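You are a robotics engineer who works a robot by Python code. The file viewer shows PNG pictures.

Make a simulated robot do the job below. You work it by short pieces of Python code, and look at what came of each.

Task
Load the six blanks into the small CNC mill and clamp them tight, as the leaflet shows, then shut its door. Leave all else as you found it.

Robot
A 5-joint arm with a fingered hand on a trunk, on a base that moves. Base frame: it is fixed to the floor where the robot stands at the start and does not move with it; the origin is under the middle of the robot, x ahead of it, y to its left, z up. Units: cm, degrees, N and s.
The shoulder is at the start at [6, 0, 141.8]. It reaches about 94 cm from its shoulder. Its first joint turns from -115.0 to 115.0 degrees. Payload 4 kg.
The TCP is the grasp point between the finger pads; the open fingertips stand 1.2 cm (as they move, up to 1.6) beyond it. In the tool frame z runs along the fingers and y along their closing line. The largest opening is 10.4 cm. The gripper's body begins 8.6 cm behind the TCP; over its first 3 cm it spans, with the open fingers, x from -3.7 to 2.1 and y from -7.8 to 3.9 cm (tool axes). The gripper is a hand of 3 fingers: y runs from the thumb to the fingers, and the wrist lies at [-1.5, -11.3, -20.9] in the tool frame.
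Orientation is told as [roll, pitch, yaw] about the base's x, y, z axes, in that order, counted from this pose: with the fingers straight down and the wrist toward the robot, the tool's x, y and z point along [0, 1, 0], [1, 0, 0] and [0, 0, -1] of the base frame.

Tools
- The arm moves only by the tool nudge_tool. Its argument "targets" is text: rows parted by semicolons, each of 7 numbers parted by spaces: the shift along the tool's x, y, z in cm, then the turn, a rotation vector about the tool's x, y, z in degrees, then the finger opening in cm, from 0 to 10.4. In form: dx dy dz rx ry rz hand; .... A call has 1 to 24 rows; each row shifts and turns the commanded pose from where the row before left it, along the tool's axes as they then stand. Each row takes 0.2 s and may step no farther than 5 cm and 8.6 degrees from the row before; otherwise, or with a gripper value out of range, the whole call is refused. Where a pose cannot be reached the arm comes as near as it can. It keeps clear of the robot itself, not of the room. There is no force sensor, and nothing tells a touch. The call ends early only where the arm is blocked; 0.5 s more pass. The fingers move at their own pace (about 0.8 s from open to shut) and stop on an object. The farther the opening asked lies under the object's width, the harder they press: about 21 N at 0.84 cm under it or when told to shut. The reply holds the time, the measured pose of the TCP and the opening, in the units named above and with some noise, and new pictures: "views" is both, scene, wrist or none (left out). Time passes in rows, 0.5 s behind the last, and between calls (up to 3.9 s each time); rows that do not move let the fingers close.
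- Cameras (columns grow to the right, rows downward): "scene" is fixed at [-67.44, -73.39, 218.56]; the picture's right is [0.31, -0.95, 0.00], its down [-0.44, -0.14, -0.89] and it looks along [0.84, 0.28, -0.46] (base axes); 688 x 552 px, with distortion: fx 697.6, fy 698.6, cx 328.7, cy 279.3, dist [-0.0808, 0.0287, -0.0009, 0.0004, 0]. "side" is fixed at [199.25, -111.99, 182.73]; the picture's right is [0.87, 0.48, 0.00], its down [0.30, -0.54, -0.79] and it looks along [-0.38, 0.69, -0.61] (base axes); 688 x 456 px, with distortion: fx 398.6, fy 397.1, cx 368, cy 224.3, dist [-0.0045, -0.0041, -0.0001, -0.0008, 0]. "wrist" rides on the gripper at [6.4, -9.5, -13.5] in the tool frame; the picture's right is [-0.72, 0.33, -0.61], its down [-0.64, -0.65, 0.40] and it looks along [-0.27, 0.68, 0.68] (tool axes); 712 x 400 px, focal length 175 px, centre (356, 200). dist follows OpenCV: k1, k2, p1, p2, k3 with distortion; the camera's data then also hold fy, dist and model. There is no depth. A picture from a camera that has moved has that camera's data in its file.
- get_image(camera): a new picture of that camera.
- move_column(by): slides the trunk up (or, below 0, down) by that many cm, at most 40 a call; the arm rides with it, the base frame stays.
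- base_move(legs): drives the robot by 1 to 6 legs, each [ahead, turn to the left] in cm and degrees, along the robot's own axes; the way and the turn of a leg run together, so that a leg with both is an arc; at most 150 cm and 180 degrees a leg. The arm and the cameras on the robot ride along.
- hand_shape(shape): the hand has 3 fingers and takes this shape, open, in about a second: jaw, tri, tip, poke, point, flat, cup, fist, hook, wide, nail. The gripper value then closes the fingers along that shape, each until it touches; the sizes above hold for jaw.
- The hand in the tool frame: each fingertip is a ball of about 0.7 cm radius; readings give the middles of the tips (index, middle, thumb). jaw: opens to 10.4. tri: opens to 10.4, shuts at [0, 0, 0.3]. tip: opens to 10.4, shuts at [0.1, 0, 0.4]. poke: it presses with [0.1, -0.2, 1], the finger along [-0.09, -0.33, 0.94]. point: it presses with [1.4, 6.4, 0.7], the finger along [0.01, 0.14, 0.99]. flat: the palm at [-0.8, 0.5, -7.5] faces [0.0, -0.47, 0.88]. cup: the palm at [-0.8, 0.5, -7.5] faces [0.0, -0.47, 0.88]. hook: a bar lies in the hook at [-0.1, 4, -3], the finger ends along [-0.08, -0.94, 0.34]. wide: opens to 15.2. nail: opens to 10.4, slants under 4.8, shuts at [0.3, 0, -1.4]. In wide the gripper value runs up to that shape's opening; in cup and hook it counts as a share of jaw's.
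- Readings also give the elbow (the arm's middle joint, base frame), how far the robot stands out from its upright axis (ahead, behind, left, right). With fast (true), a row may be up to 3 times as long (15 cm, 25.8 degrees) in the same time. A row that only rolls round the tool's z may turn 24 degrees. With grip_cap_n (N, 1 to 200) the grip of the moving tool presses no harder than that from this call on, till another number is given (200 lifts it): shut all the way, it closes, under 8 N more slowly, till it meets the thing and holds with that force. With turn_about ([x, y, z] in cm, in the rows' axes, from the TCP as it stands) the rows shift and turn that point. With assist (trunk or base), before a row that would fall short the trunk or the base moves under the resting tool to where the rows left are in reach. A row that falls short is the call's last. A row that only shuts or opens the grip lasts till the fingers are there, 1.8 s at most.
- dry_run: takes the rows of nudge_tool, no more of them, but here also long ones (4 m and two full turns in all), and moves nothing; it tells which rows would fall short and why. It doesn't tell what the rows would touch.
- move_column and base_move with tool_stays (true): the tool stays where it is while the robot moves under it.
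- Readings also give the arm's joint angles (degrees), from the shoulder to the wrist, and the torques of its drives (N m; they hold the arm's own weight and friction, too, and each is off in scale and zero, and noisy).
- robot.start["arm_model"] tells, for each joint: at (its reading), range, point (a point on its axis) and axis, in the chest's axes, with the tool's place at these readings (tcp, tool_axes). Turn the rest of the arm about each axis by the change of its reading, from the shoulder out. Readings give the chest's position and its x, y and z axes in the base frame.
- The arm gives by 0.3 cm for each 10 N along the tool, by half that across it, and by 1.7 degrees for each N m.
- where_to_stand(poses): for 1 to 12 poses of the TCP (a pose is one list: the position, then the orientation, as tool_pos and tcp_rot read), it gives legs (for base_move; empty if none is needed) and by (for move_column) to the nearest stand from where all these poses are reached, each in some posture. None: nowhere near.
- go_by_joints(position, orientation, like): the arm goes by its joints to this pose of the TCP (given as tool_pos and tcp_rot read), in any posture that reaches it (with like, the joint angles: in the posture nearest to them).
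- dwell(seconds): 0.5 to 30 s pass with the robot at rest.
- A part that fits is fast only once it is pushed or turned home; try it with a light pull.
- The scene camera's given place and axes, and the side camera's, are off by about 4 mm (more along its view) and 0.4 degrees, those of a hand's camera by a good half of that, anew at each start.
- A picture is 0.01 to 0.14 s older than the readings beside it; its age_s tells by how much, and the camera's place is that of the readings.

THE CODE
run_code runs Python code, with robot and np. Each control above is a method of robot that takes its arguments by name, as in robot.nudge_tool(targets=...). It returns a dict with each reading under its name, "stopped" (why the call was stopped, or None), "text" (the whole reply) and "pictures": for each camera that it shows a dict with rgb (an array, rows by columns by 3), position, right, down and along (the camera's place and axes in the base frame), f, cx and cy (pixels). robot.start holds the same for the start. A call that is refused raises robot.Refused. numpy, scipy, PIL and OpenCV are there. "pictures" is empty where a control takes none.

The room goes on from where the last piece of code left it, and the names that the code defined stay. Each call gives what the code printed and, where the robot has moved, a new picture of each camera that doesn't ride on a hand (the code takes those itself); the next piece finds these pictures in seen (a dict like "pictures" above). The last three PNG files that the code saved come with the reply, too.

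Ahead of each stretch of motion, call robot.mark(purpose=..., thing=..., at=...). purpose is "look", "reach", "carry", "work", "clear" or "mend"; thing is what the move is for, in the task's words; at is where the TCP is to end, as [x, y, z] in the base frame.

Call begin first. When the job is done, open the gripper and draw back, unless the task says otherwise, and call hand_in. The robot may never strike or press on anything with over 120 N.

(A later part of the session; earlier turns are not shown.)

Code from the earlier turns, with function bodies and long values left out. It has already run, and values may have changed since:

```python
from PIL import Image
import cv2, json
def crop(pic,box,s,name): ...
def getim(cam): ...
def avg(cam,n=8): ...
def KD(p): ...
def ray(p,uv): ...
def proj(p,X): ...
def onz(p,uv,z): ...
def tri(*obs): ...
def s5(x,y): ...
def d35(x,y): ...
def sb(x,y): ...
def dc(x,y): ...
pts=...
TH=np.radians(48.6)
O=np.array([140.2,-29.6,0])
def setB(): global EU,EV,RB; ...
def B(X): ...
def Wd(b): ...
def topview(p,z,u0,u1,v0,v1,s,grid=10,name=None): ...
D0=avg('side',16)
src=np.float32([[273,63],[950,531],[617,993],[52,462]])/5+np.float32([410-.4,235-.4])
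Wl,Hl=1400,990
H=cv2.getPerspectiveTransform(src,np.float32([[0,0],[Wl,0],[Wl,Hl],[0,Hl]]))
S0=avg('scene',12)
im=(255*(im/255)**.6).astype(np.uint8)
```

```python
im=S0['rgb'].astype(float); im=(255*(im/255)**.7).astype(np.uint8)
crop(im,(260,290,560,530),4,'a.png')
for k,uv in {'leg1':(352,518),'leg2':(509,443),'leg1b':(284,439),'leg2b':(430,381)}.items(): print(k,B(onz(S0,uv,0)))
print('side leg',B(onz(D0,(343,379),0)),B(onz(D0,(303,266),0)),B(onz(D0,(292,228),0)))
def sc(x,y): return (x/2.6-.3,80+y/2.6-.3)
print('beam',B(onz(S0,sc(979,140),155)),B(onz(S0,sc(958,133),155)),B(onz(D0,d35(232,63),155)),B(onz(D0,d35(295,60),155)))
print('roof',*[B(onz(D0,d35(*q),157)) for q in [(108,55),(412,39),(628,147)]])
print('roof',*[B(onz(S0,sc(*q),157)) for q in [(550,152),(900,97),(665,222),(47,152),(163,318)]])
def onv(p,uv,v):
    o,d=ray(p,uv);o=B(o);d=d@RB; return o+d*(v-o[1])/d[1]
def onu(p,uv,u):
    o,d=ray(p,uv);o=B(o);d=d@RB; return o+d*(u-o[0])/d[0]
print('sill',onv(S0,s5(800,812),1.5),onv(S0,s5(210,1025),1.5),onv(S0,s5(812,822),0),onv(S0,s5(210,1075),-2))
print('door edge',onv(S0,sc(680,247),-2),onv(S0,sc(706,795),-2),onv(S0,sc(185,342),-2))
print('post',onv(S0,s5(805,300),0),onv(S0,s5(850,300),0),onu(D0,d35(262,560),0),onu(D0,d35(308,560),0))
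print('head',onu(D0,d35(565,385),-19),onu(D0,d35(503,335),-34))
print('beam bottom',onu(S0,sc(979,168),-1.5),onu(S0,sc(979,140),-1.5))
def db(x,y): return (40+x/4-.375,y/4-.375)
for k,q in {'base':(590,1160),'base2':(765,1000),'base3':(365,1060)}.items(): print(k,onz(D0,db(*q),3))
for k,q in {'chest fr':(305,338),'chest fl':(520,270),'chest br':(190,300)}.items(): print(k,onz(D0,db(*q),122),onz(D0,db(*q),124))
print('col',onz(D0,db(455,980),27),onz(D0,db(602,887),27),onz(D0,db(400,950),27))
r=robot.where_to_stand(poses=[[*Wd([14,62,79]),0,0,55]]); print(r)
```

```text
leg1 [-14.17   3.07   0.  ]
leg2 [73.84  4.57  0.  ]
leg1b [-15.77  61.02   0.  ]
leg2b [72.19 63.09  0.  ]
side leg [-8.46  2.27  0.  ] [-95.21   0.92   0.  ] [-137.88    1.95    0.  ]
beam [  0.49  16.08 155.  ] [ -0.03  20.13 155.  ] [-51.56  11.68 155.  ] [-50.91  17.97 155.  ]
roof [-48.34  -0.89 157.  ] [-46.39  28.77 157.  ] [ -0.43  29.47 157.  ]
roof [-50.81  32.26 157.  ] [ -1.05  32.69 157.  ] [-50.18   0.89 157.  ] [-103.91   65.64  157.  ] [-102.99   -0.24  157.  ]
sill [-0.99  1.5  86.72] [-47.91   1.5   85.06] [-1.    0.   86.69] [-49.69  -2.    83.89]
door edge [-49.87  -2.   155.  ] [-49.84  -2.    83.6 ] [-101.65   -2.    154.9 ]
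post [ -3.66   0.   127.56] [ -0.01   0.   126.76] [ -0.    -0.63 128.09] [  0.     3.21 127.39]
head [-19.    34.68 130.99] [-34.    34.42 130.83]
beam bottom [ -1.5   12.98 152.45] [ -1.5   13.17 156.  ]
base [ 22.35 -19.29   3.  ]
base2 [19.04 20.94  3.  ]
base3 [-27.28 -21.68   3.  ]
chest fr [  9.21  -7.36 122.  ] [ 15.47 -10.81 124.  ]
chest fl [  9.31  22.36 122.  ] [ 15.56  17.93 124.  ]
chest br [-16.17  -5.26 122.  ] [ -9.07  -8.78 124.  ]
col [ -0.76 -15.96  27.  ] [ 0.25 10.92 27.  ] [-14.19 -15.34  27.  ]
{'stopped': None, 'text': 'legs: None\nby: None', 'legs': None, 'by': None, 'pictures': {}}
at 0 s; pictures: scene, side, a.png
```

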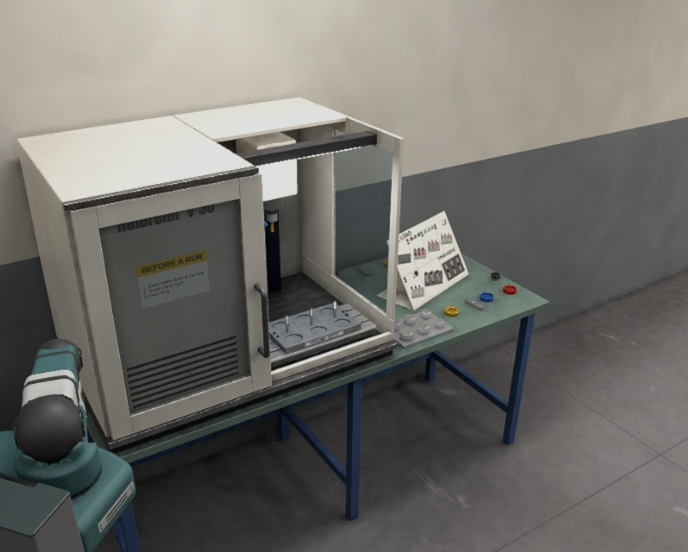

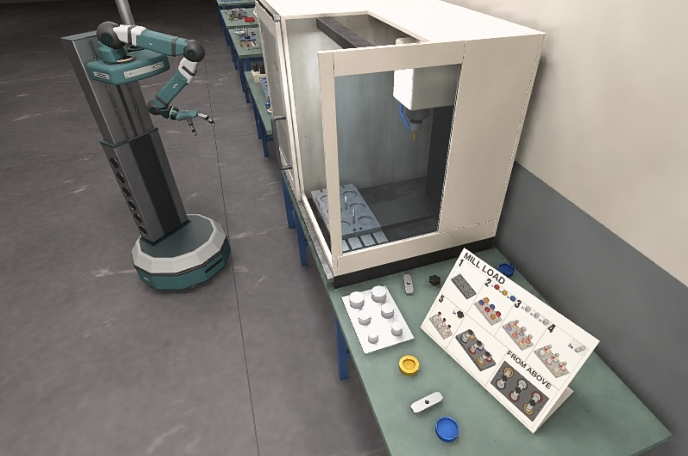

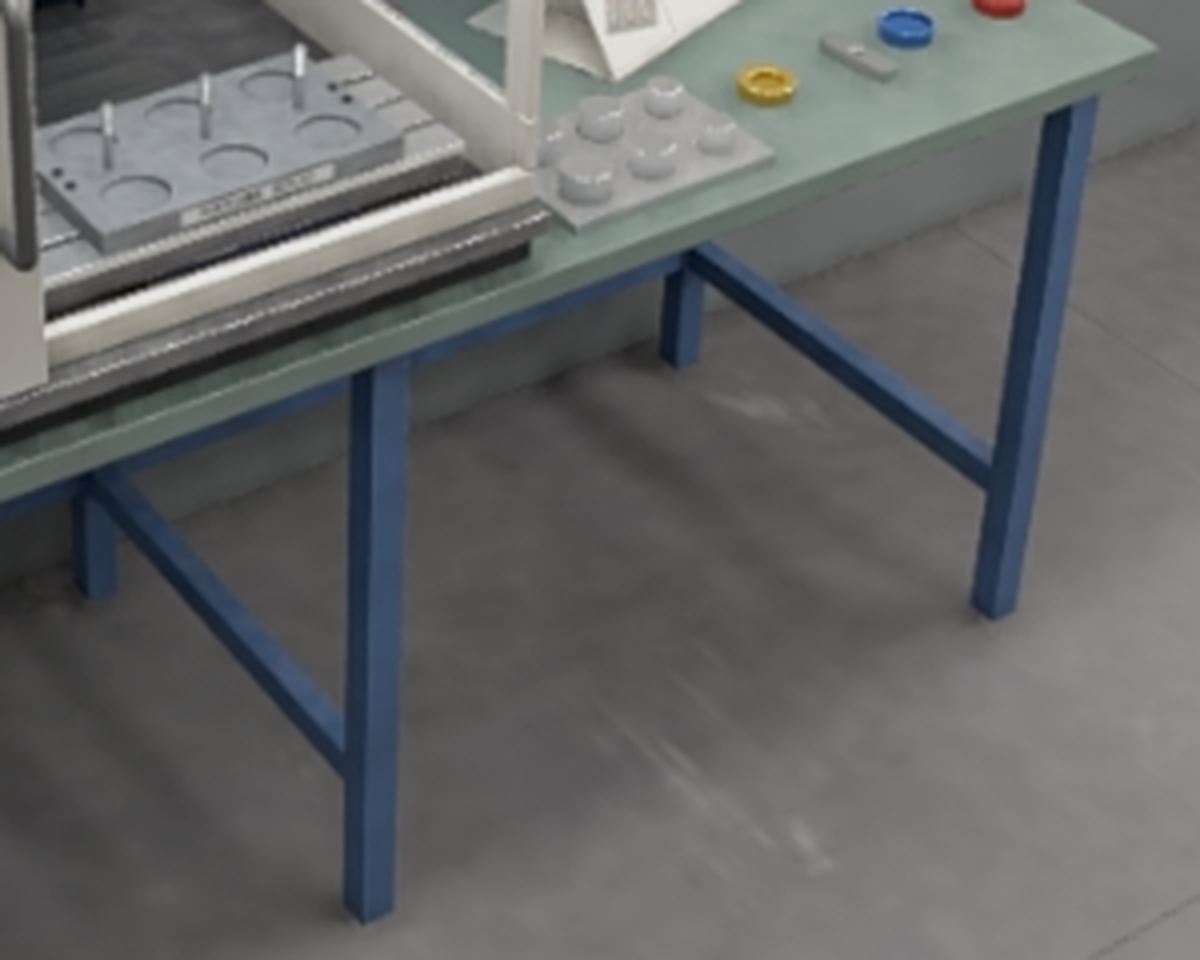

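```python
lib = r'''
from scipy.spatial.transform import Rotation as Rot
from scipy.optimize import least_squares
AM=robot.start['arm_model']
R0=np.array([[0,1,0],[1,0,0],[0,0,-1.]]).T
def rpy2R(r): return Rot.from_euler('xyz',r,degrees=True).as_matrix()@R0
def R2rpy(R): return Rot.from_matrix(R@R0.T).as_euler('xyz',degrees=True)
def Rz(a): 
    c,s=np.cos(np.radians(a)),np.sin(np.radians(a)); return np.array([[c,-s,0],[s,c,0],[0,0,1]])
def Ry(a): 
    c,s=np.cos(np.radians(a)),np.sin(np.radians(a)); return np.array([[c,0,s],[0,1,0],[-s,0,c]])
def Rx(a): 
    c,s=np.cos(np.radians(a)),np.sin(np.radians(a)); return np.array([[1,0,0],[0,c,-s],[0,s,c]])
def mkT(R,p):
    T=np.eye(4);T[:3,:3]=R;T[:3,3]=p;return T
inv=np.linalg.inv
'''
exec(lib)
s=robot.start
Rt=rpy2R(s['tcp_rot']); print(Rt.T, np.array(AM['tool_axes']))
P_=np.array(AM['point']); q=np.array(AM['at']); 
Pl=(P_-[6,0,0])@Rz(-q[0]); print(Pl)
print(np.linalg.norm(P_[3]-P_[1]),np.linalg.norm(P_[5]-P_[3]))
print('upper',(Pl[3]-Pl[1])@Ry(q[1]),'fore',(Pl[5]-Pl[3])@Ry(q[1]+q[3]))
Rw=Rz(-q[0])@Ry(q[1]+q[3]+q[5])@Rz(q[6])
print('tcp in roll frame',(np.array(AM['tcp'])-P_[5])@Rw, (np.array(s['tool_pos'])-s['chest position']-P_[5])@Rw)
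print(np.array2string(Rw.T@np.array(AM['tool_axes']).T,precision=4))
print('wrist in tool',np.array(AM['tool_axes'])@(P_[5]-AM['tcp']))
w=s['pictures']['wrist']
print('cam in tool',(w['position']-s['tool_pos'])@Rt,np.array2string(np.array([w['right'],w['down'],w['along']])@Rt,precision=4))
print(robot.dry_run(targets='0 0 -3 0 0 0 10.4; 3 0 0 0 0 0 10.4; 3 0 0 0 0 0 10.4; 3 0 0 0 0 0 10.4')['text'])
print(robot.dry_run(targets='0 2 0 0 0 0 10.4; 0 0 0 0 0 2 10.4; 0 0 0 0 0 2 10.4; 0 0 0 0 0 2 10.4; 0 0 0 0 0 2 10.4')['text'])
```

```text
[[-0.58  0.82  0.05]
 [ 0.73  0.49  0.47]
 [ 0.36  0.31 -0.88]] [[-0.58  0.82  0.05]
 [ 0.73  0.49  0.47]
 [ 0.36  0.31 -0.88]]
[[ -0.01  -0.02  -9.99]
 [ -0.01  -0.02   0.01]
 [ 10.1   -0.02  -1.15]
 [ 33.28  -0.01  -7.56]
 [ 27.    -0.02 -17.73]
 [  8.55  -0.01 -33.26]
 [ 14.9   -0.01 -36.19]]
34.138930856135495 35.661027747388324
upper [ 3.74  0.   33.93] fore [-3.75  0.01 35.46]
tcp in roll frame [ 3.53  1.51 23.54] [ 3.52  1.46 23.38]
[[-0.0002 -0.7986  0.6018]
 [ 1.     -0.0001  0.0001]
 [-0.0001  0.6019  0.7986]]
wrist in tool [ -1.5  -11.35 -20.92]
cam in tool [  6.41  -9.51 -13.41] [[-0.7171  0.3244 -0.6169]
 [-0.642  -0.6521  0.4034]
 [-0.2713  0.6853  0.6758]]
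would fall short: row 1, 2, 3, 4 (row 1: joint 4 at its end (1 is at the shoulder); short by 2.2 cm and 1.0 degrees; no clear posture reaches the last pose from here; with assist the robot looks for a place from which the rows are in reach)
fingertips at the last pose, as now bent (base frame): [[25.7, 28.1, 101.1], [26.8, 26.8, 101.0], [17.4, 21.9, 95.7]]
every row is in reach
fingertips at the last pose, as now bent (base frame): [[33.9, 22.0, 99.0], [34.8, 20.6, 98.8], [24.7, 17.1, 93.6]]
at 0 s; pictures: scene, side
```

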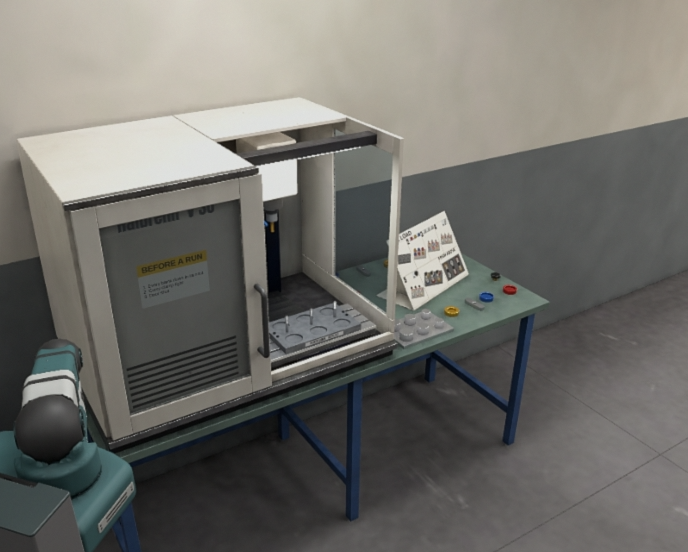

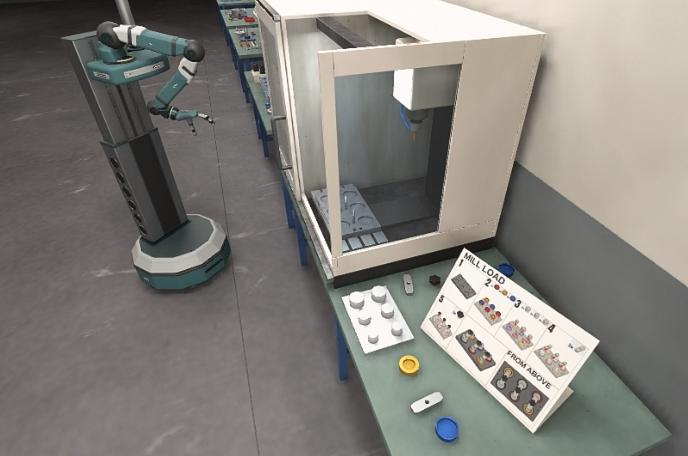

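```python
lib2=r'''
from scipy.interpolate import CubicSpline, PchipInterpolator
MT=np.array([[0,-.7986,.6018],[1,0,0],[0,.6018,.7986]]); MT=Rot.from_matrix(MT).as_matrix()
UP=np.array([3.75,0,33.93]); FO=np.array([-3.75,0,35.46]); TC=np.array([3.52,1.5,23.5])
L1=np.linalg.norm(UP);L2=np.linalg.norm(FO); A1=np.degrees(np.arctan2(UP[0],UP[2])); A2=np.degrees(np.arctan2(FO[0],FO[2]))
QLO=np.array([-112,-18,2,-115,-172.]);QHI=np.array([112,155,147,115,172.])
AD=143.0
CAMP=np.array([6.41,-9.51,-13.45])
def hB(): return 90-np.degrees(TH)
def shoulder(st): return np.array([st[0],st[1],st[3]])+Rz(st[2])@[6,0,0]
def fk(st,q,full=False):
    S=shoulder(st);Rp=Rz(st[2]-q[0]);E=S+Rp@Ry(q[1])@UP;Wp=E+Rp@Ry(q[1]+q[2])@FO
    Rw=Rp@Ry(q[1]+q[2]+q[3])@Rz(q[4]);T=mkT(Rw@MT,Wp+Rw@TC)
    return (T,S,E,Wp,Rw) if full else T
def ik(st,p,a=AD,r=0.,pt=(0,0,0)):
    S=shoulder(st);o=Ry(a)@Rz(r)@(TC+MT@np.array(pt,float));d=np.array(p,float)-S
    rt=np.sqrt(d[0]**2+d[1]**2-o[1]**2);yaw=np.degrees(np.arctan2(d[1],d[0])-np.arctan2(o[1],rt))
    wr=rt-o[0];wz=d[2]-o[2];D=np.hypot(wr,wz)
    c=(D*D-L1*L1-L2*L2)/(2*L1*L2)
    if abs(c)>1: raise ValueError('out of reach D=%.1f at %s'%(D,p))
    b=np.arccos(c);t1=np.arctan2(wr,wz)-np.arctan2(L2*np.sin(b),L1+L2*np.cos(b))
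    q2=np.degrees(t1)-A1;q4=np.degrees(t1+b)-A2-q2
    return np.array([(st[2]-yaw+180)%360-180,q2,q4,a-q2-q4,r])
# obstacles in the bench frame
BOX={'bench':(-104,79.5,-2.8,68,72,76.6),'rwall':(-1.6,.4,0,67,77,157.5),'post':(-3.9,.4,-.6,3.5,77,157.5),
 'cab':(-104,-49,-2.8,67,77,157.5),'handle':(-54.5,-52,-9,-2,97,123),'sill':(-50,0,-2.8,2,77,87),
 'plate':(-49,-2,3,24,77,91.0),'beam':(-50,0,12,20,151,157),'head':(-35,-18,34,66,130,157),'spindle':(-31,-22,36,45,115,130),
 'wall':(-300,300,67.8,90,0,300),'leg1':(-14.5,-8,0,6,0,73),'leg2':(71.5,77,0,6.5,0,73),'leg0':(-101,-93,0,6,0,73),'bar2':(72,77,3,63,16,24)}
LEAF=np.array([[27,21,76.6],[67.4,34.2,76.6],[62.2,49.8,102.6],[21.8,36.6,102.6]])
def leafpts():
    a,b=np.meshgrid(np.linspace(0,1,43),np.linspace(0,1,31));a=a.ravel()[:,None];b=b.ravel()[:,None]
    return LEAF[0]+a*(LEAF[1]-LEAF[0])+b*(LEAF[3]-LEAF[0])
from scipy.spatial import cKDTree
LT=cKDTree(leafpts())
def spheres(st,q,w=8.):
    T,S,E,Wp,Rw=fk(st,q,True);out=[]
    def seg(n,a,b,r0,r1,k):
        for t in np.linspace(0,1,k): out.append((n,a+(b-a)*t,r0+(r1-r0)*t))
    seg('upper',S,E,5,4.6,9);out.append(('elbow',E,5.5));seg('fore',E,Wp,4.4,3.6,14);out.append(('wrist',Wp,4.))
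    seg('roll',Wp,Wp+Rw[:,2]*11,3.6,3.6,4)
    t=lambda x:T[:3,:3]@np.array(x,float)+T[:3,3]
    seg('palm',t([-.8,-4.8,-11]),t([-.5,1.2,-9]),3.,2.8,4)
    out.append(('cam',t(CAMP),2.5))
    seg('fing',t([.6,2.5,-8.5]),t([.6,w/2+.7,-2]),1.3,1.,5);seg('fing',t([-1.3,2.5,-8.5]),t([-1.1,w/2+.7,-2]),1.3,1.,5)
    seg('thumb',t([0,-3.5,-8.5]),t([0,-w/2-.7,-2]),1.6,1.,5)
    return out
def bodyspheres(st):
    out=[];R=Rz(st[2]);c=np.array([st[0],st[1],0.])
    for a in np.arange(0,360,10): out.append(('base',c+R@[29.6*np.cos(np.radians(a)),29.6*np.sin(np.radians(a)),15],3))
    for x in (-18,-10,-3):
        for y in np.linspace(-12.5,12.5,6): out.append(('col',c+R@[x,y,75],2))
    for x in (0,8,16):
        for y in np.linspace(-12,12,5): out.append(('chest',c+R@[x,y,st[3]-16],5))
    return out
def clear(sp,skip=()):
    C=np.array([s[1] for s in sp]);r=np.array([s[2] for s in sp]);res={}
    for k,b in BOX.items():
        if k in skip: continue
        lo=np.array(b[0::2]);hi=np.array(b[1::2]);d=np.linalg.norm(np.maximum(0,np.maximum(lo-C,C-hi)),axis=1)-r
        i=d.argmin();res[k]=(d[i],sp[i][0])
    if 'leaf' not in skip:
        d=LT.query(C)[0]-r;i=d.argmin();res['leaf']=(d[i],sp[i][0])
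    return res
def worst(lst,lim=5):
    o={}
    for i,res in enumerate(lst):
        for k,(d,n) in res.items():
            if d<lim and (k not in o or d<o[k][0]): o[k]=(round(float(d),1),n,i)
    return o
def legsim(st,legs,n=12):
    st=np.array(st,float);out=[]
    for d,t in legs:
        for i in range(n):
            h=np.radians(st[2]+t/n/2);k=np.sinc(t/n/360);st=st+[k*d/n*np.cos(h),k*d/n*np.sin(h),t/n,0];out.append(st)
    return out
class G: pass
g=G(); LOG=[]
def take(r):
    g.r=r;c=B(r['chest position']);ax=np.array(r['chest axes'])
    g.st=np.array([c[0],c[1],np.degrees(np.arctan2(ax[0,1],ax[0,0]))+hB(),c[2]])
    g.q=np.array(r['joint angles'])[[0,1,3,5,6]];g.T=mkT(RB.T@rpy2R(r['tcp_rot']),B(r['tool_pos']));g.w=r['width']
    g.tips=np.array(r['fingertips']);g.tau=np.array(r['joint torques'])[[0,1,3,5,6]]
    LOG.append({k:v for k,v in r.items() if k!='pictures'})
def show():
    F=fk(g.st,g.q)
    print('t',g.r['time'],'stop',g.r['stopped'],'st',g.st,'q',g.q,'\n tcp',g.T[:3,3],'fk-tcp',F[:3,3]-g.T[:3,3],'z',g.T[:3,2],'yhead %.1f'%np.degrees(np.arctan2(g.T[1,1],g.T[0,1])),'w',g.w,'tau',g.tau)
def mark(p,t,at): robot.mark(purpose=p,thing=t,at=[round(float(x),1) for x in Wd(at)])
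'''
exec(lib2); take(robot.start); show()
print(ik(g.st,g.T[:3,3],g.q[1:4].sum(),g.q[4]))
goal=np.array([-5.8,-49.6,15])
def f(x):
    legs=[[35,x[0]],[x[1],0],[30,goal[2]-g.st[2]-x[0]]]
    return legsim(g.st,legs)[-1][:2]-goal[:2]
x=least_squares(f,[-35,60]).x; legs=[[35,x[0]],[x[1],0],[30,goal[2]-g.st[2]-x[0]]];print(legs)
print(worst([clear(spheres(s,g.q)+bodyspheres(s)) for s in legsim(g.st,legs)],25))
stP=np.array([*goal,130])
for p in [(-36,18,92.5),(-36,8,92.5),(-16.5,18,92.5),(-16.5,8,92.5),(39,11,78),(26,13,80),(18,13,80),(10,13,80)]:
    q=ik(stP,p);print(p,q,worst([clear(spheres(stP,q))],6))
```

```text
t 0.0 stop None st [-124.85  -70.41   41.4   141.78] q [ -36.4   96.5  133.4 -115.2    3. ] 
 tcp [-115.97  -38.4    95.61] fk-tcp [-0.01  0.15 -0.05] z [ 0.07  0.47 -0.88] yhead 75.2 w 10.39 tau [-0.39 -8.59  5.07 -1.08  0.03]
[ -36.32   96.64  133.56 -115.5     3.  ]
[[35, np.float64(-38.318282046639624)], [np.float64(57.76857125681809), 0], [30, np.float64(11.918282046639625)]]
{'cab': (22.2, 'elbow', 4), 'handle': (23.2, 'elbow', 13), 'leg0': (24.8, 'base', 12), 'leg1': (17.1, 'base', 35), 'post': (23.0, 'elbow', 31), 'rwall': (23.5, 'elbow', 31)}
(-36, 18, 92.5) [-102.45   78.85   50.32   13.82    0.  ] {'plate': (2.5, 'fing', 0)}
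(-36, 8, 92.5) [-106.42   65.34   80.82   -3.16    0.  ] {'plate': (2.5, 'fing', 0)}
(-16.5, 18, 92.5) [-87.76  67.1   76.6   -0.71   0.  ] {'rwall': (5.2, 'fore', 0), 'post': (2.8, 'fore', 0), 'plate': (2.5, 'fing', 0)}
(-16.5, 8, 92.5) [-89.93  57.56 101.05 -15.61   0.  ] {'post': (4.5, 'wrist', 0), 'plate': (2.5, 'fing', 0)}
(39, 11, 78) [-40.34  94.91  44.46   3.63   0.  ] {'bench': (2.4, 'fing', 0)}
(26, 13, 80) [-50.63  84.03  66.18  -7.21   0.  ] {'bench': (4.4, 'fing', 0), 'leaf': (4.8, 'fing', 0)}
(18, 13, 80) [-57.22  81.09  74.26 -12.35   0.  ] {'bench': (4.4, 'fing', 0)}
(10, 13, 80) [-64.3   79.47  79.06 -15.53   0.  ] {'bench': (4.4, 'fing', 0), 'rwall': (-1.0, 'cam', 0), 'post': (-0.5, 'cam', 0), 'sill': (4.8, 'cam', 0), 'plate': (2.1, 'cam', 0)}
at 0 s; pictures: none, as the robot has not moved
```

```python
goal=np.array([-8.8,-49.6,15])
x=least_squares(f,[-35,60]).x; legs=[[35,x[0]],[x[1],0],[30,goal[2]-g.st[2]-x[0]]]
mark('reach','yellow nest',[39,11,78])
r=robot.base_move(legs=[[round(float(a),1),round(float(b),1)] for a,b in legs]); take(r); show()
VIEWS=[]
def snap(tag,n=3):
    p=avg('wrist',n); p['tag']=tag; p['T']=g.T.copy(); p['q']=g.q.copy(); p['st']=g.st.copy(); p['tips']=g.tips.copy(); VIEWS.append(p); return p
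r=robot.move_column(by=-11.8); take(r); show(); print(r['text'])
p=snap('stand'); crop(p,(0,0,712,400),2,'a.png')
```

```text
t 7.0 stop None st [ -8.88 -49.28  15.35 141.79] q [ -36.4   96.6  133.4 -115.2    3. ] 
 tcp [ 13.19 -24.44  95.51] fk-tcp [-0.01  0.1   0.01] z [ 0.27  0.39 -0.88] yhead 49.0 w 10.39 tau [-0.57 -8.62  5.03 -0.99  0.04]
t 9.0 stop None st [ -9.12 -49.42  15.4  130.07] q [ -36.5   96.6  133.3 -115.2    3. ] 
 tcp [ 13.12 -24.27  83.89] fk-tcp [-0.2 -0.1 -0.1] z [ 0.27  0.39 -0.88] yhead 49.0 w 10.39 tau [-0.8  -8.29  4.79 -1.02  0.06]
time: 9.0
tool_pos: [133.99, -56.48, 83.89]
tcp_rot: [3.1, -28.2, 7.6]
width: 10.39
shape: jaw
fingertips: [[0.6, 5.71, 0.2], [-1.07, 5.9, 0.39], [0.02, -5.89, 0.19]]
joint angles: [-36.5, 96.6, 0.0, 133.3, 0.0, -115.2, 3.0]
joint torques: [-0.8, -8.29, 0.37, 4.79, -0.01, -1.02, 0.06]
elbow: [138.96, -57.05, 122.47]
trunk travel left (down, up): [-81.3, 17.7]
robot x, y, heading: [101.08, -60.57, -26.0]
stands out: [41.2, 28.6, 32.6, 32.6]
chest position: [100.68, -60.64, 130.07]
chest axes: [[0.8988, -0.4383, 0.0001], [0.4383, 0.8988, 0.0], [-0.0001, 0.0, 1.0]]
at 9 s; pictures: scene, side, a.png
```

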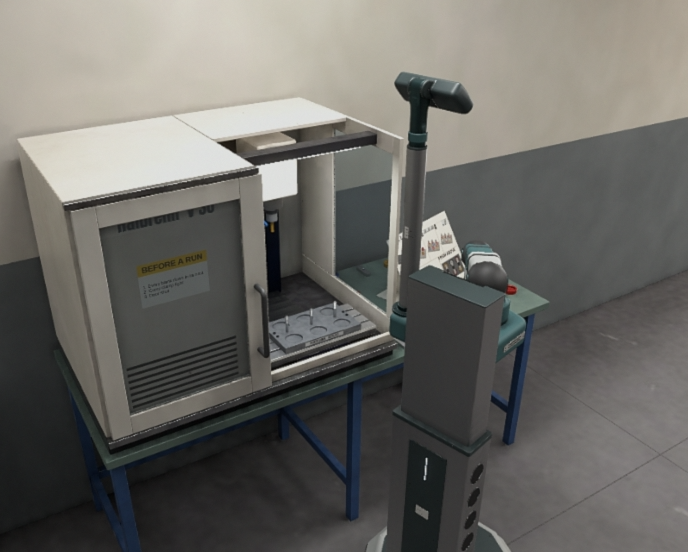

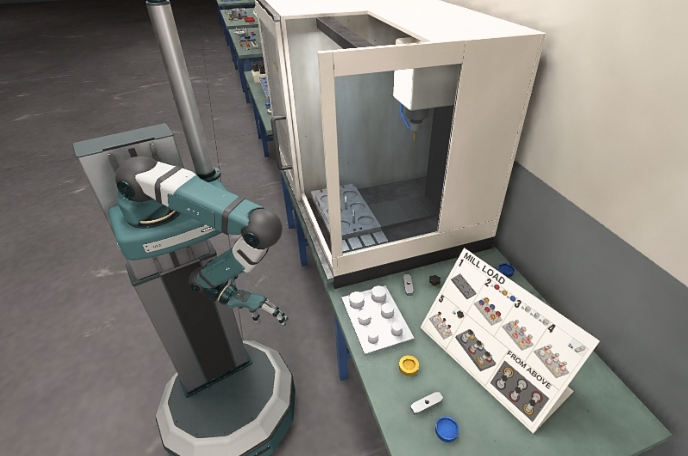

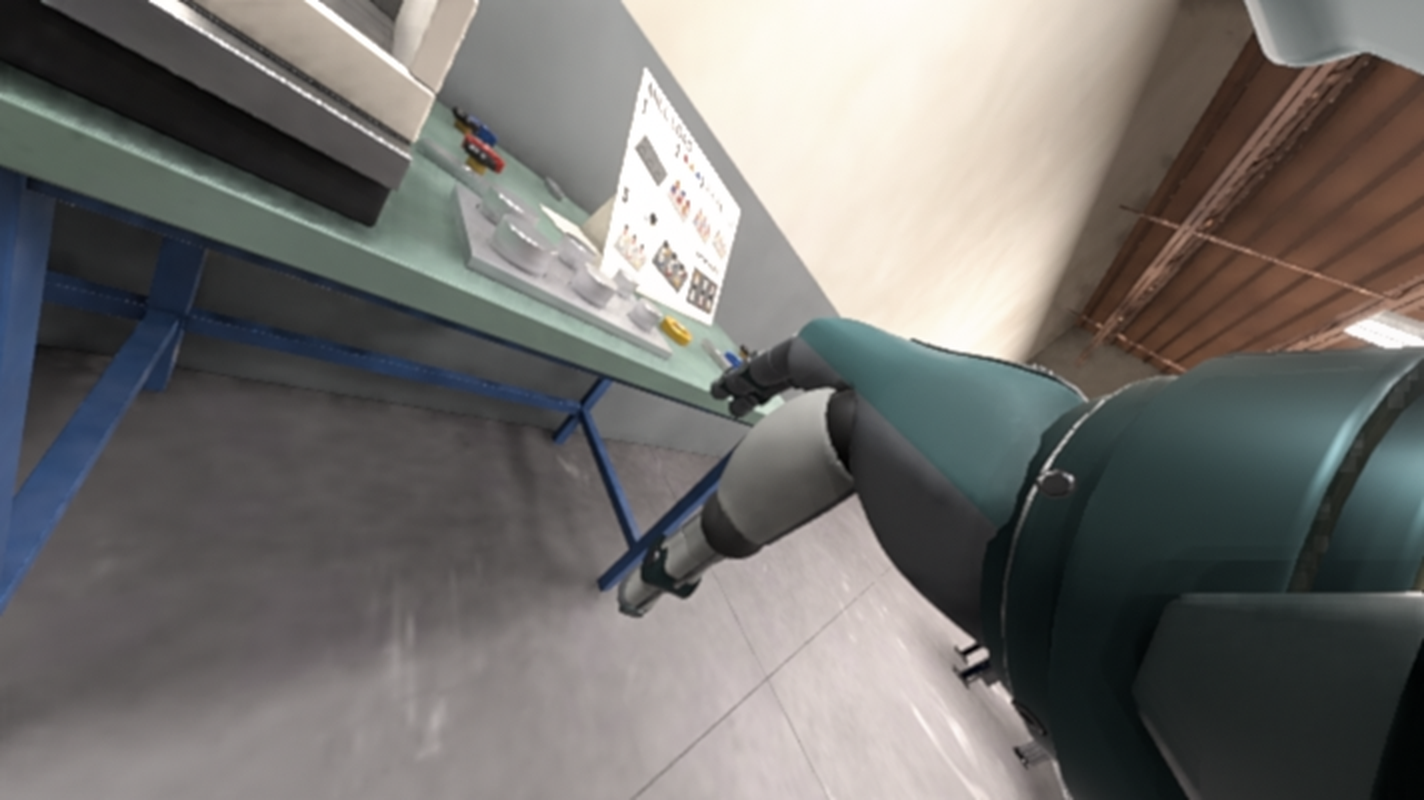

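```python
crop(p,(190,20,400,200),6,'a.png')
D1=avg('side',4); crop(D1,(180,240,310,340),9,'b.png')
T,S,E,Wp,Rw=fk(g.st,g.q,True)
print(proj(D1,Wd([S,E,Wp]+[T[:3,:3]@t+T[:3,3] for t in g.tips]+[T[:3,:3]@CAMP+T[:3,3]])))
print((proj(D1,Wd([S,E,Wp]+[T[:3,:3]@t+T[:3,3] for t in g.tips]+[T[:3,:3]@CAMP+T[:3,3]]))-[180,240]+.5)*9)
print(proj(p,Wd([g.T[:3,:3]@t+g.T[:3,3] for t in g.tips]))*2)
S1=avg('scene',3)
print('mast',B(tri((S1,(417,150)),(D1,(176,55)))[0]))
for uv in [(417,150),(411,250)]:
    print([ (Rz(-g.st[2])@(B(onz(S1,uv,z))-[g.st[0],g.st[1],0])) for z in (140,150,160,170)])
```

```text
[[141.08 176.78]
 [260.82 225.6 ]
 [202.56 276.72]
 [284.79 314.86]
 [282.9  319.52]
 [258.19 318.23]
 [236.48 275.15]]
[[-345.79 -564.44]
 [ 731.84 -125.11]
 [ 207.53  335.01]
 [ 947.64  678.28]
 [ 930.58  720.21]
 [ 708.21  708.53]
 [ 512.8   320.85]]
[[725.25 389.36]
 [742.92 405.86]
 [646.63 586.18]]
mast [-15.16 -30.23 159.74]
[array([ 61.09,  69.31, 140.  ]), array([ 34.79,  49.65, 150.  ]), array([  8.49,  29.99, 160.  ]), array([-17.81,  10.33, 170.  ])]
[array([-10.64,  15.74, 140.  ]), array([-27.81,   2.89, 150.  ]), array([-44.98,  -9.95, 160.  ]), array([-62.15, -22.79, 170.  ])]
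at 9 s; pictures: a.png, b.png
```

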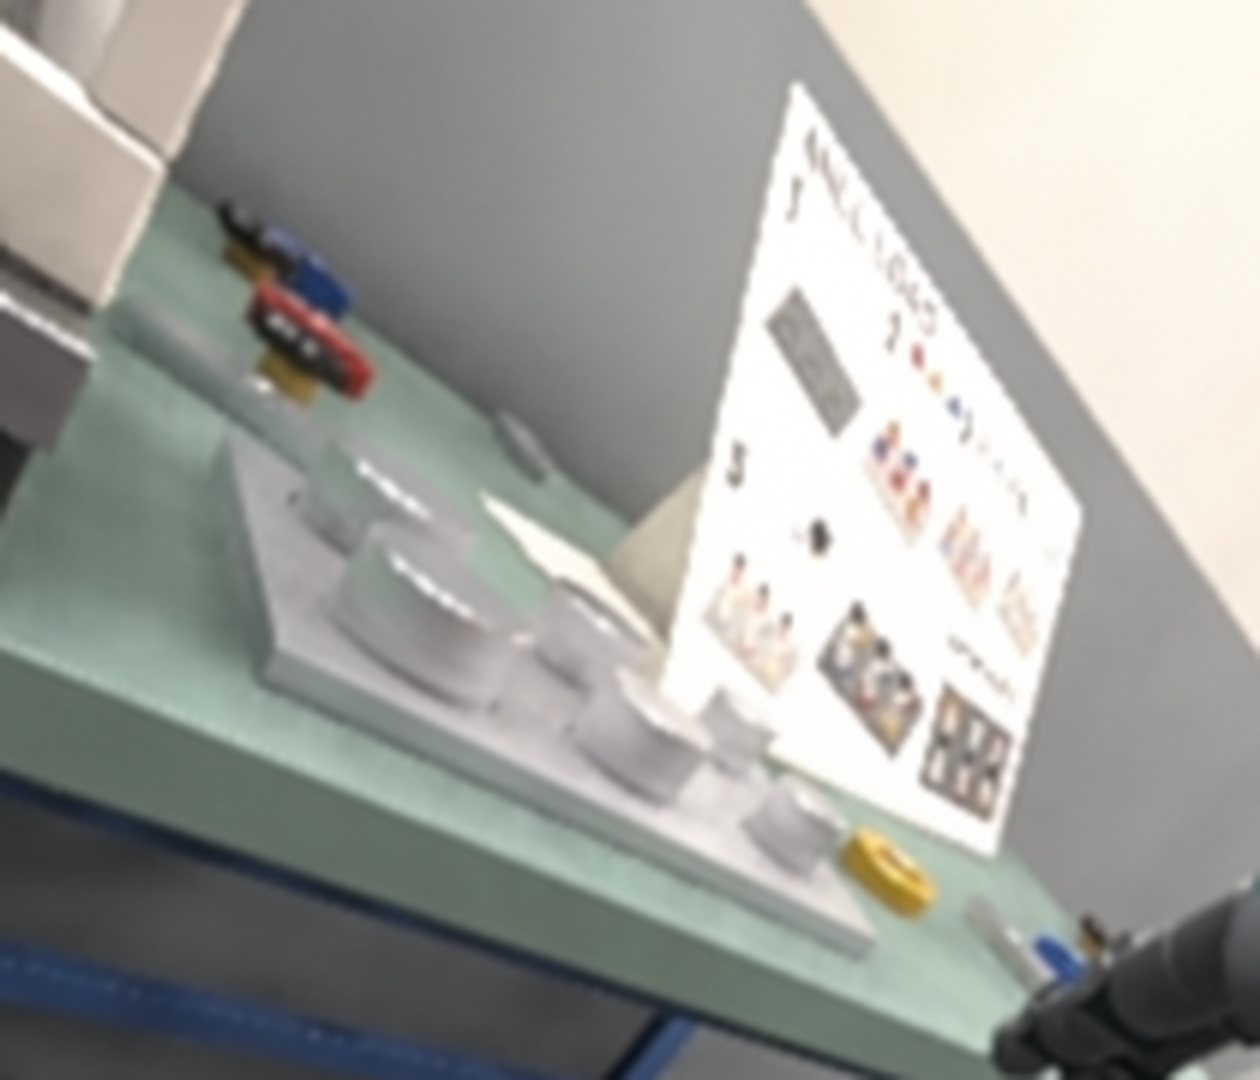

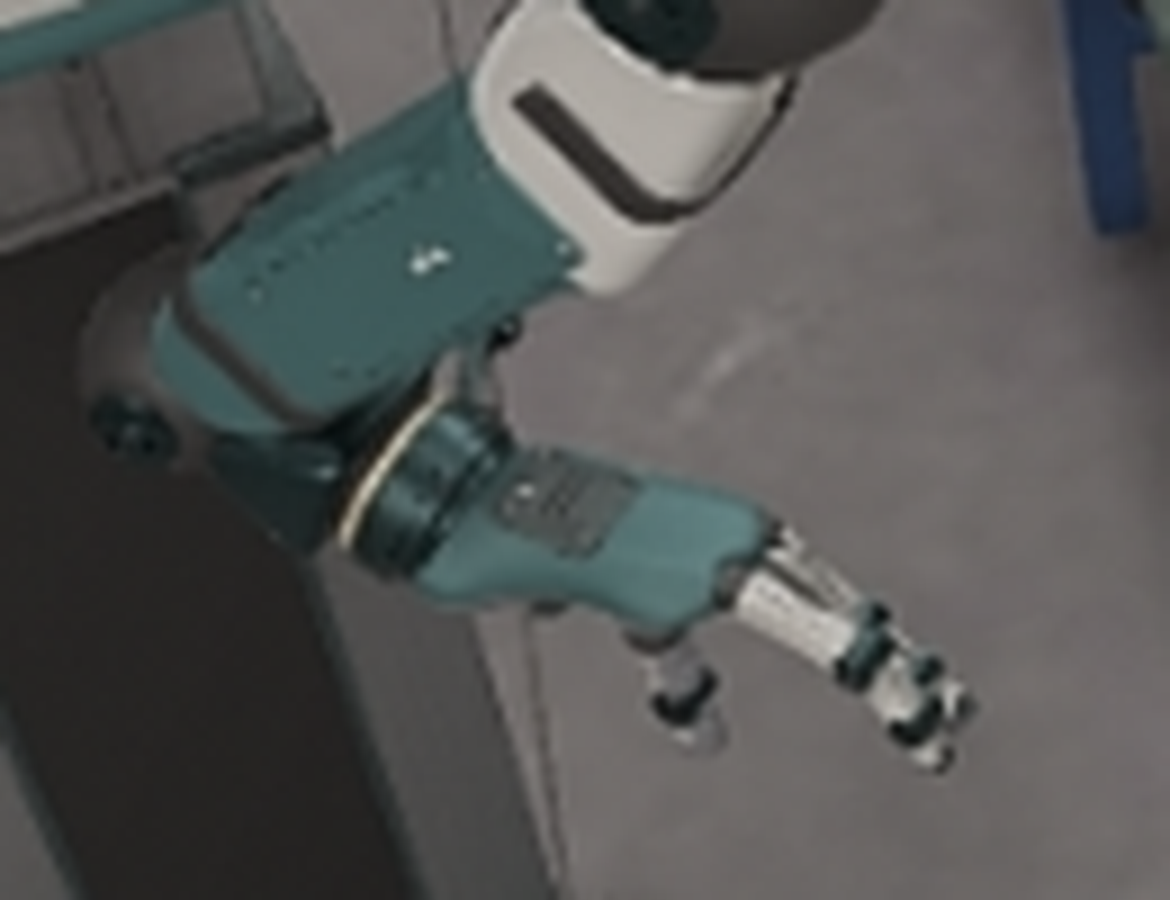

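```python
def rel(X): return Rz(-g.st[2])@(B(X)-[g.st[0],g.st[1],0])
def vline(p1,uv1,p2,uv2):
    o1,d1=ray(p1,uv1);o2,d2=ray(p2,uv2);t=np.linalg.solve(np.array([d1[:2],-d2[:2]]).T,(o2-o1)[:2]);return o1+t[0]*d1,o2+t[1]*d2
print([rel(x) for x in vline(S1,(413,200),D1,(186,90))])
lib3=r'''
def rows_from(Ts,ws):
    rows=[]
    for A,Bq,w in zip(Ts[:-1],Ts[1:],ws):
        D=inv(A)@Bq;rows.append([*D[:3,3],*Rot.from_matrix(D[:3,:3]).as_rotvec(degrees=True),w])
    return np.array(rows)
def txt(rows): return '; '.join(' '.join('%.3f'%x for x in r) for r in rows)
'''
exec(lib3)
st=g.st.copy()
def cyl(st,yaw,r,z): return shoulder(st)*[1,1,0]+Rz(st[2]+yaw)@[r,0,0]+[0,0,z]
for yaw in (85,90,95,100,105,110):
  for rr,z in [(40,100),(60,93),(74,93)]:
    q0=ik(st,cyl(st,40,rr,z));q1=q0.copy();q1[0]=-yaw
    qs=[g.q+(q0-g.q)*t for t in np.linspace(0,1,9)]+[q0+(q1-q0)*t for t in np.linspace(0,1,13)[1:]]
    print(yaw,rr,robot.dry_run(targets=txt(rows_from([fk(st,q) for q in qs],[8]*30)))['text'].split('\n')[0][:200])
```

```text
[array([ -7.01,  18.76, 152.27]), array([ -7.01,  18.76, 144.96])]
85 40 every row is in reach
85 60 every row is in reach
85 74 every row is in reach
90 40 every row is in reach
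90 60 every row is in reach
90 74 every row is in reach
95 40 every row is in reach
95 60 every row is in reach
95 74 every row is in reach
100 40 every row is in reach
100 60 every row is in reach
100 74 every row is in reach
105 40 would fall short: row 20 (row 20: the arm would meet the robot's body; short by 1.1 cm and 2.0 degrees; the last pose is in reach with the trunk moved by 5.0 cm; with assist the robot looks for a plac
105 60 every row is in reach
105 74 every row is in reach
110 40 would fall short: row 19, 20 (row 19: the arm would meet the robot's body; short by 0.4 cm and 1.0 degrees; the last pose is in reach with the trunk moved by 10.0 cm; with assist the robot looks for a
110 60 every row is in reach
110 74 every row is in reach
at 9 s; pictures: scene, side
```

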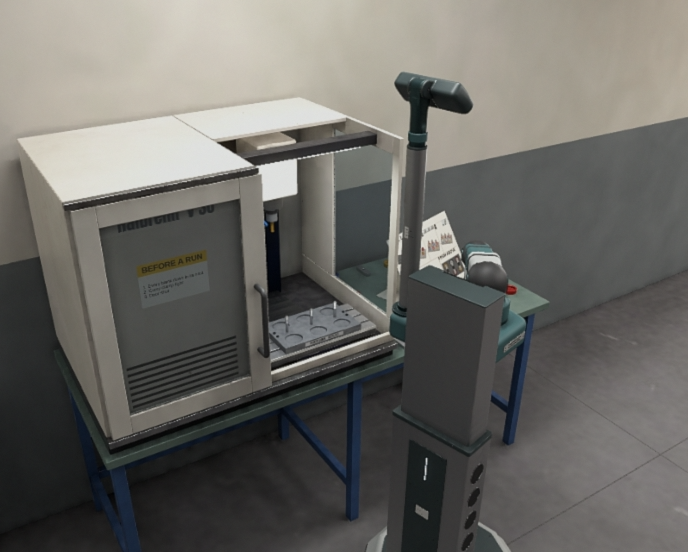

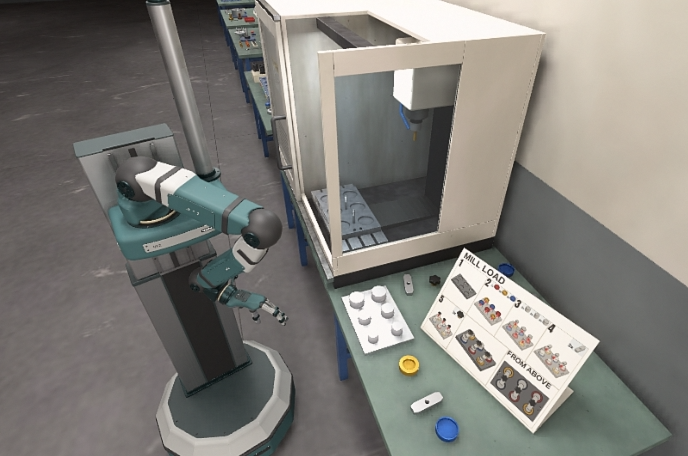

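```python
lib4=r'''
def sync():
    g.qc=g.q.copy(); g.sc=g.st.copy(); g.off=np.zeros(3); fit_stand()
def fit_stand():
    g.sc=g.st.copy(); g.sc[[0,1,3]]+=g.T[:3,3]-fk(g.sc,g.qc)[:3,3]; g.off=np.zeros(3)
def tocyl(st,p):
    d=np.array(p[:3],float)-shoulder(st); return [(np.degrees(np.arctan2(d[1],d[0]))-st[2]+180)%360-180,np.hypot(d[0],d[1]),p[2]]
def plan(wps,w=None,vmax=4.2,acc=1.3,vend=0.5,mode='cyl',st=None,q0=None,off=None,w0=None,wspan=(0,1),wmax=7.):
    st=g.sc if st is None else st; q0=g.qc if q0 is None else q0; off=g.off if off is None else off; w0=g.wc if w0 is None else w0
    K=[[*fk(st,q0)[:3,3],q0[1:4].sum(),q0[4]]]
    for p in wps:
        p=list(p); K.append([*(np.array(p[:3],float)-off),p[3] if len(p)>3 else AD,p[4] if len(p)>4 else 0.])
    K=np.array(K); s=np.r_[0,np.cumsum(np.sqrt(np.linalg.norm(np.diff(K[:,:3],axis=0),axis=1)**2+(np.linalg.norm(np.diff(K[:,3:],axis=0),axis=1)*.4)**2+1e-6))]
    C=K.copy()
    if mode=='cyl': C[:,:3]=[tocyl(st,k) for k in K]
    ss=np.linspace(0,s[-1],300); X=PchipInterpolator(s,C)(ss)
    if mode=='cyl': X[:,:3]=[cyl(st,*x[:3]) for x in X]
    Q=np.array([ik(st,x[:3],x[3],x[4]) for x in X])
    return timeq(Q,st,w0,w,vmax,acc,vend,wspan,wmax)
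def timeq(Q,st,w0,w=None,vmax=4.2,acc=1.3,vend=.5,wspan=(0,1),wmax=7.):
    if (Q<QLO-.6).any() or (Q>QHI+.6).any(): raise ValueError('joint limit %s %s'%(Q.min(0),Q.max(0)))
    Ts=[fk(st,q) for q in Q]; R_=rows_from(Ts,[0]*len(Ts))
    ds=np.maximum(np.maximum(np.linalg.norm(R_[:,:3],axis=1),np.linalg.norm(R_[:,3:6],axis=1)*vmax/wmax),1e-7); L=np.r_[0,np.cumsum(ds)]
    Lm=(L[1:]+L[:-1])/2; v=np.minimum(vmax,np.minimum(np.sqrt(min(.6,vmax)**2+2*acc*Lm),np.sqrt(min(vend,vmax)**2+2*acc*.6*(L[-1]-Lm))))
    t=np.r_[0,np.cumsum(ds/v)]; n=max(1,int(np.ceil(t[-1]-.02))); tt=np.linspace(0,t[-1],n+1)
    qs=np.array([np.interp(tt,t,Q[:,j]) for j in range(5)]).T
    w=w0 if w is None else w
    ws=w0+(w-w0)*np.clip((np.arange(1,n+1)/n-wspan[0])/(wspan[1]-wspan[0]),0,1)
    return dict(qs=qs,ws=ws,st=np.array(st))
def check(pl,lim=4,skip=()):
    return worst([clear(spheres(pl['st'],q,max(w,4)),skip) for q,w in zip(pl['qs'][1:],pl['ws'])],lim)
def run(pl,cap=None,quiet=False,dry=True):
    qs,ws=pl['qs'],pl['ws']; rows=rows_from([fk(pl['st'],q) for q in qs],ws); n=len(rows); k=int(np.ceil(n/24)); cuts=np.linspace(0,n,k+1).round().astype(int)
    for a,b in zip(cuts[:-1],cuts[1:]):
        if dry:
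            d=robot.dry_run(targets=txt(rows[a:b]))['text']
            if not d.startswith('every row'): raise RuntimeError('dry: '+d)
        kw={} if cap is None else dict(grip_cap_n=cap)
        r=robot.nudge_tool(targets=txt(rows[a:b]),**kw); take(r); g.qc=qs[b].copy(); g.wc=float(ws[b-1])
        if r['stopped'] or 'short' in r['text']:
            print(r['text']); show(); raise RuntimeError('stopped')
    g.err=g.T[:3,3]-fk(g.sc,g.qc)[:3,3]
    if not quiet: print('rows',n,'t',r['time'],'tcp',g.T[:3,3],'err',g.err,'dq',g.q-g.qc,'zs %.2f'%g.st[3],'w',g.w,'tau',g.tau)
def go(wps,w=None,cap=None,lim=3,skip=(),minc=0.3,**kw):
    pl=plan(wps,w,**kw); c=check(pl,lim,skip)
    if c: print('near',c)
    if any(v[0]<minc for v in c.values()): raise RuntimeError('too near')
    run(pl,cap)
def grip(w,cap=None,n=1):
    kw={} if cap is None else dict(grip_cap_n=cap)
    r=robot.nudge_tool(targets='; '.join(['0 0 0 0 0 0 %.2f'%w]*n),**kw); take(r); g.wc=w; g.err=g.T[:3,3]-fk(g.sc,g.qc)[:3,3]
    print('grip w',g.w,'tips',g.tips.tolist(),'tcp',g.T[:3,3],'err',g.err,'tau',g.tau,r['stopped'])
def here(): return fk(g.sc,g.qc)[:3,3]+g.off
'''
exec(lib4)
g.q=np.mean([np.array(l['joint angles'])[[0,1,3,5,6]] for l in LOG],0); g.q[3]=-115.1
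sync(); g.wc=10.4; print(g.sc,g.qc)
go([(21,-14,90,132,1),(34,3,97,143,0)],w=8.6)
p=snap('in1'); crop(p,(0,0,712,400),2,'a.png'); print(g.tips)
```

```text
[ -8.92 -49.26  15.4  130.18] [ -36.43   96.57  133.37 -115.1     3.  ]
rows 13 t 12.8 tcp [34.01  2.81 96.83] err [ 0.01 -0.19 -0.17] dq [ 0.19 -0.14  0.24 -0.4  -0.1 ] zs 130.07 w 8.78 tau [ -0.47 -14.07  -5.26  -0.72   0.01]
[[ 0.63  5.03  0.39]
 [-1.12  5.04  0.41]
 [ 0.11 -5.08  0.35]]
at 13 s; pictures: scene, side, a.png
```

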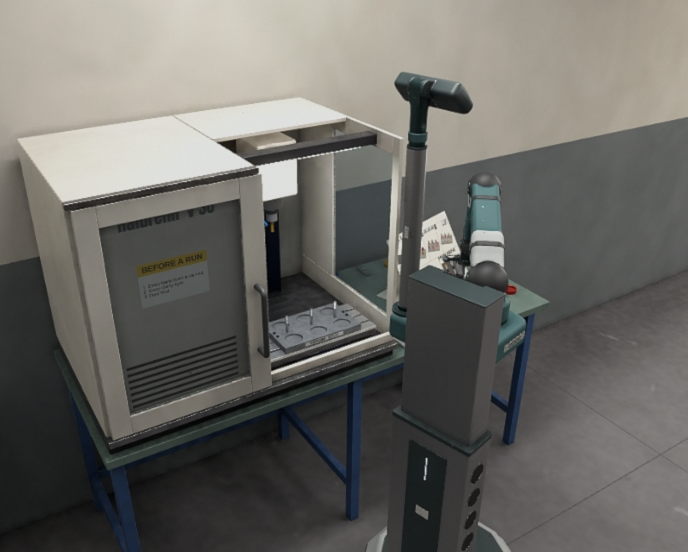

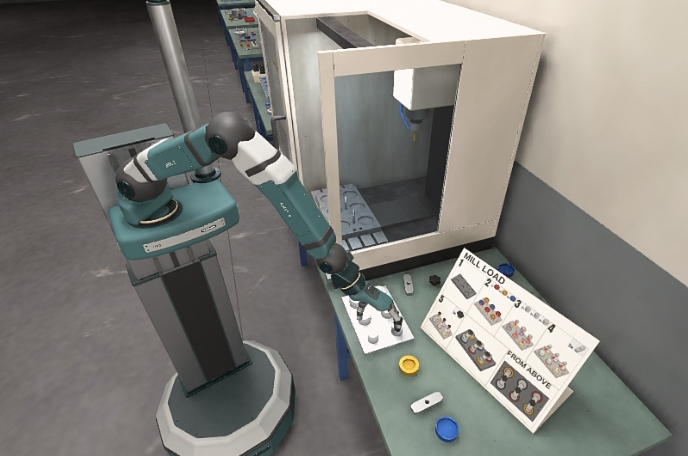

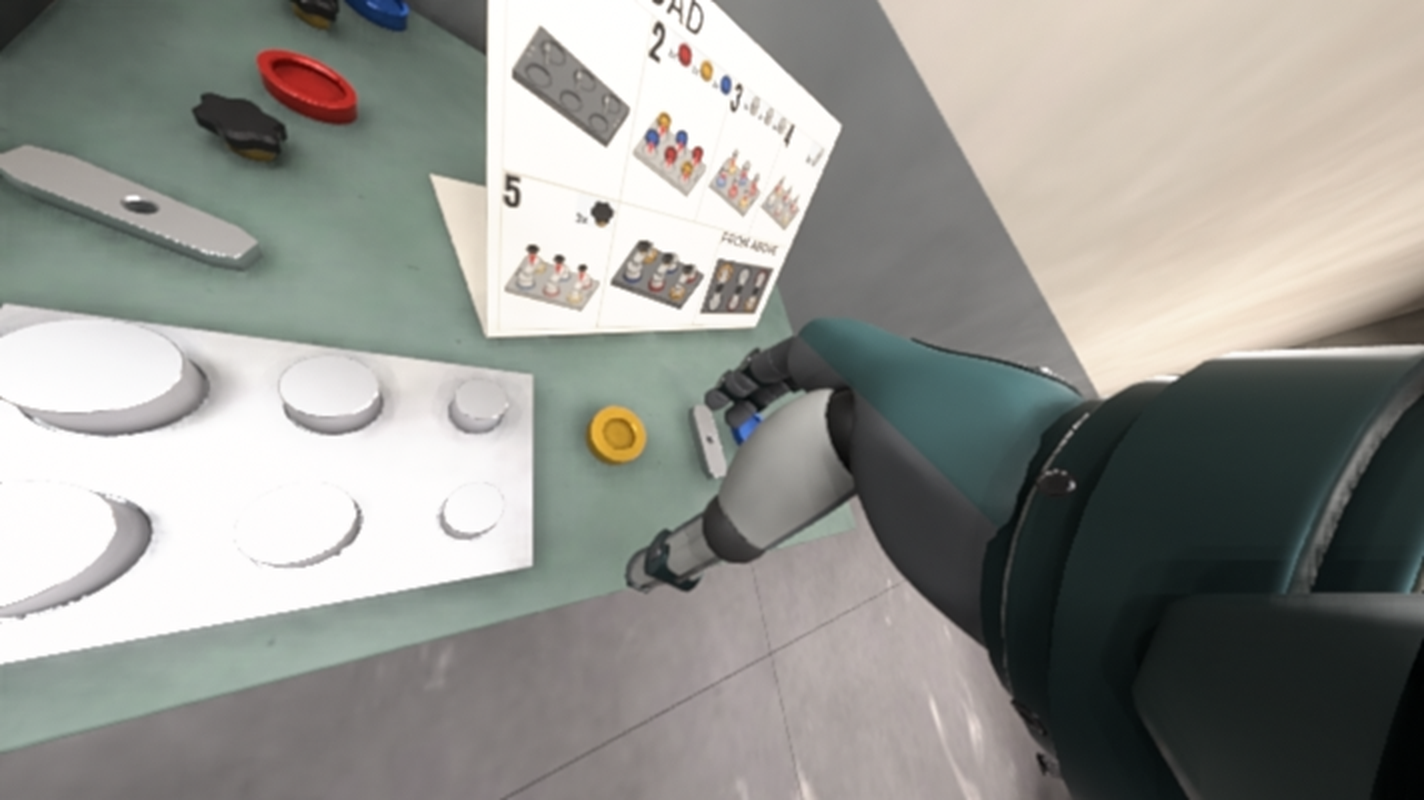

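```python
topview(p,77.6,-2,70,-5,68,15,grid=5,name='a.png')
crop(p,(200,140,400,320),6,'b.png')
p0=VIEWS[0]
def w2(x,y): return (x/2-.25,y/2-.25)
def w6(x,y): return (190+x/6-.42,20+y/6-.42)
for k,obs in {
 'tray FR':[(p,w2(533,567)),(p0,w6(874,940)),(D0,dc(302,736))],
 'tray BR':[(p,w2(534,375)),(D0,dc(497,674))],
 'leaf BL':[(p,w2(487,337)),(D0,dc(524,630))],
 'leaf TR':[(p,w2(842,127)),(p0,w6(1082,513)),(D0,(410+950/5-.4,235+531/5-.4))],
 'leaf BR':[(p,w2(754,327)),(p0,w6(992,855)),(D0,(410+617/5-.4,235+993/5-.4))],
 'leaf TL':[(p0,w6(795,82)),(D0,(410+273/5-.4,235+63/5-.4))],
 'leaf foot':[(p,w2(430,175)),(p0,w6(481,492))],
 'yellow':[(p,w2(617,432)),(p0,w6(893,862)),(D0,dc(476,775))],
 'S2':[(p,w2(140,205)),(D0,dc(473,454))],
 'S1':[(p,w2(710,440)),(D0,dc(549,927))],
 'R2':[(p,w2(307,82)),(p0,w6(315,332))],
 'K2':[(p,w2(239,116)),(D0,dc(579,437))],
 'K3':[(p,w2(318,17)),(p0,w6(247,260))],
 'B2':[(p,w2(380,5)),(p0,w6(312,270)),(D0,dc(864,394))],
}.items():
    X,e=tri(*obs);print(k,B(X),e)
```

```text
tray FR [31.18  0.52 78.52] [0.27, 0.62, 0.64]
tray BR [31.07 17.06 77.85] [0.45, 0.45]
leaf BL [27.18 21.24 76.72] [0.35, 0.35]
leaf TR [ 63.08  47.91 104.23] [0.26, 0.37, 0.6]
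leaf BR [67.72 33.7  77.94] [0.34, 0.6, 0.73]
leaf TL [ 22.81  35.03 104.06] [0.49, 0.49]
leaf foot [21.16 38.47 78.34] [0.05, 0.05]
yellow [38.92 11.54 78.97] [0.34, 0.53, 0.71]
S2 [ 8.44 24.96 78.1 ] [0.63, 0.63]
S1 [51.46 11.34 78.25] [0.22, 0.22]
R2 [12.35 42.27 79.56] [0.01, 0.01]
K2 [10.81 34.16 79.58] [0.73, 0.73]
K3 [10.71 54.32 78.48] [0.25, 0.25]
B2 [14.61 61.63 79.05] [0.21, 0.48, 0.43]
at 13 s; pictures: a.png, b.png
```

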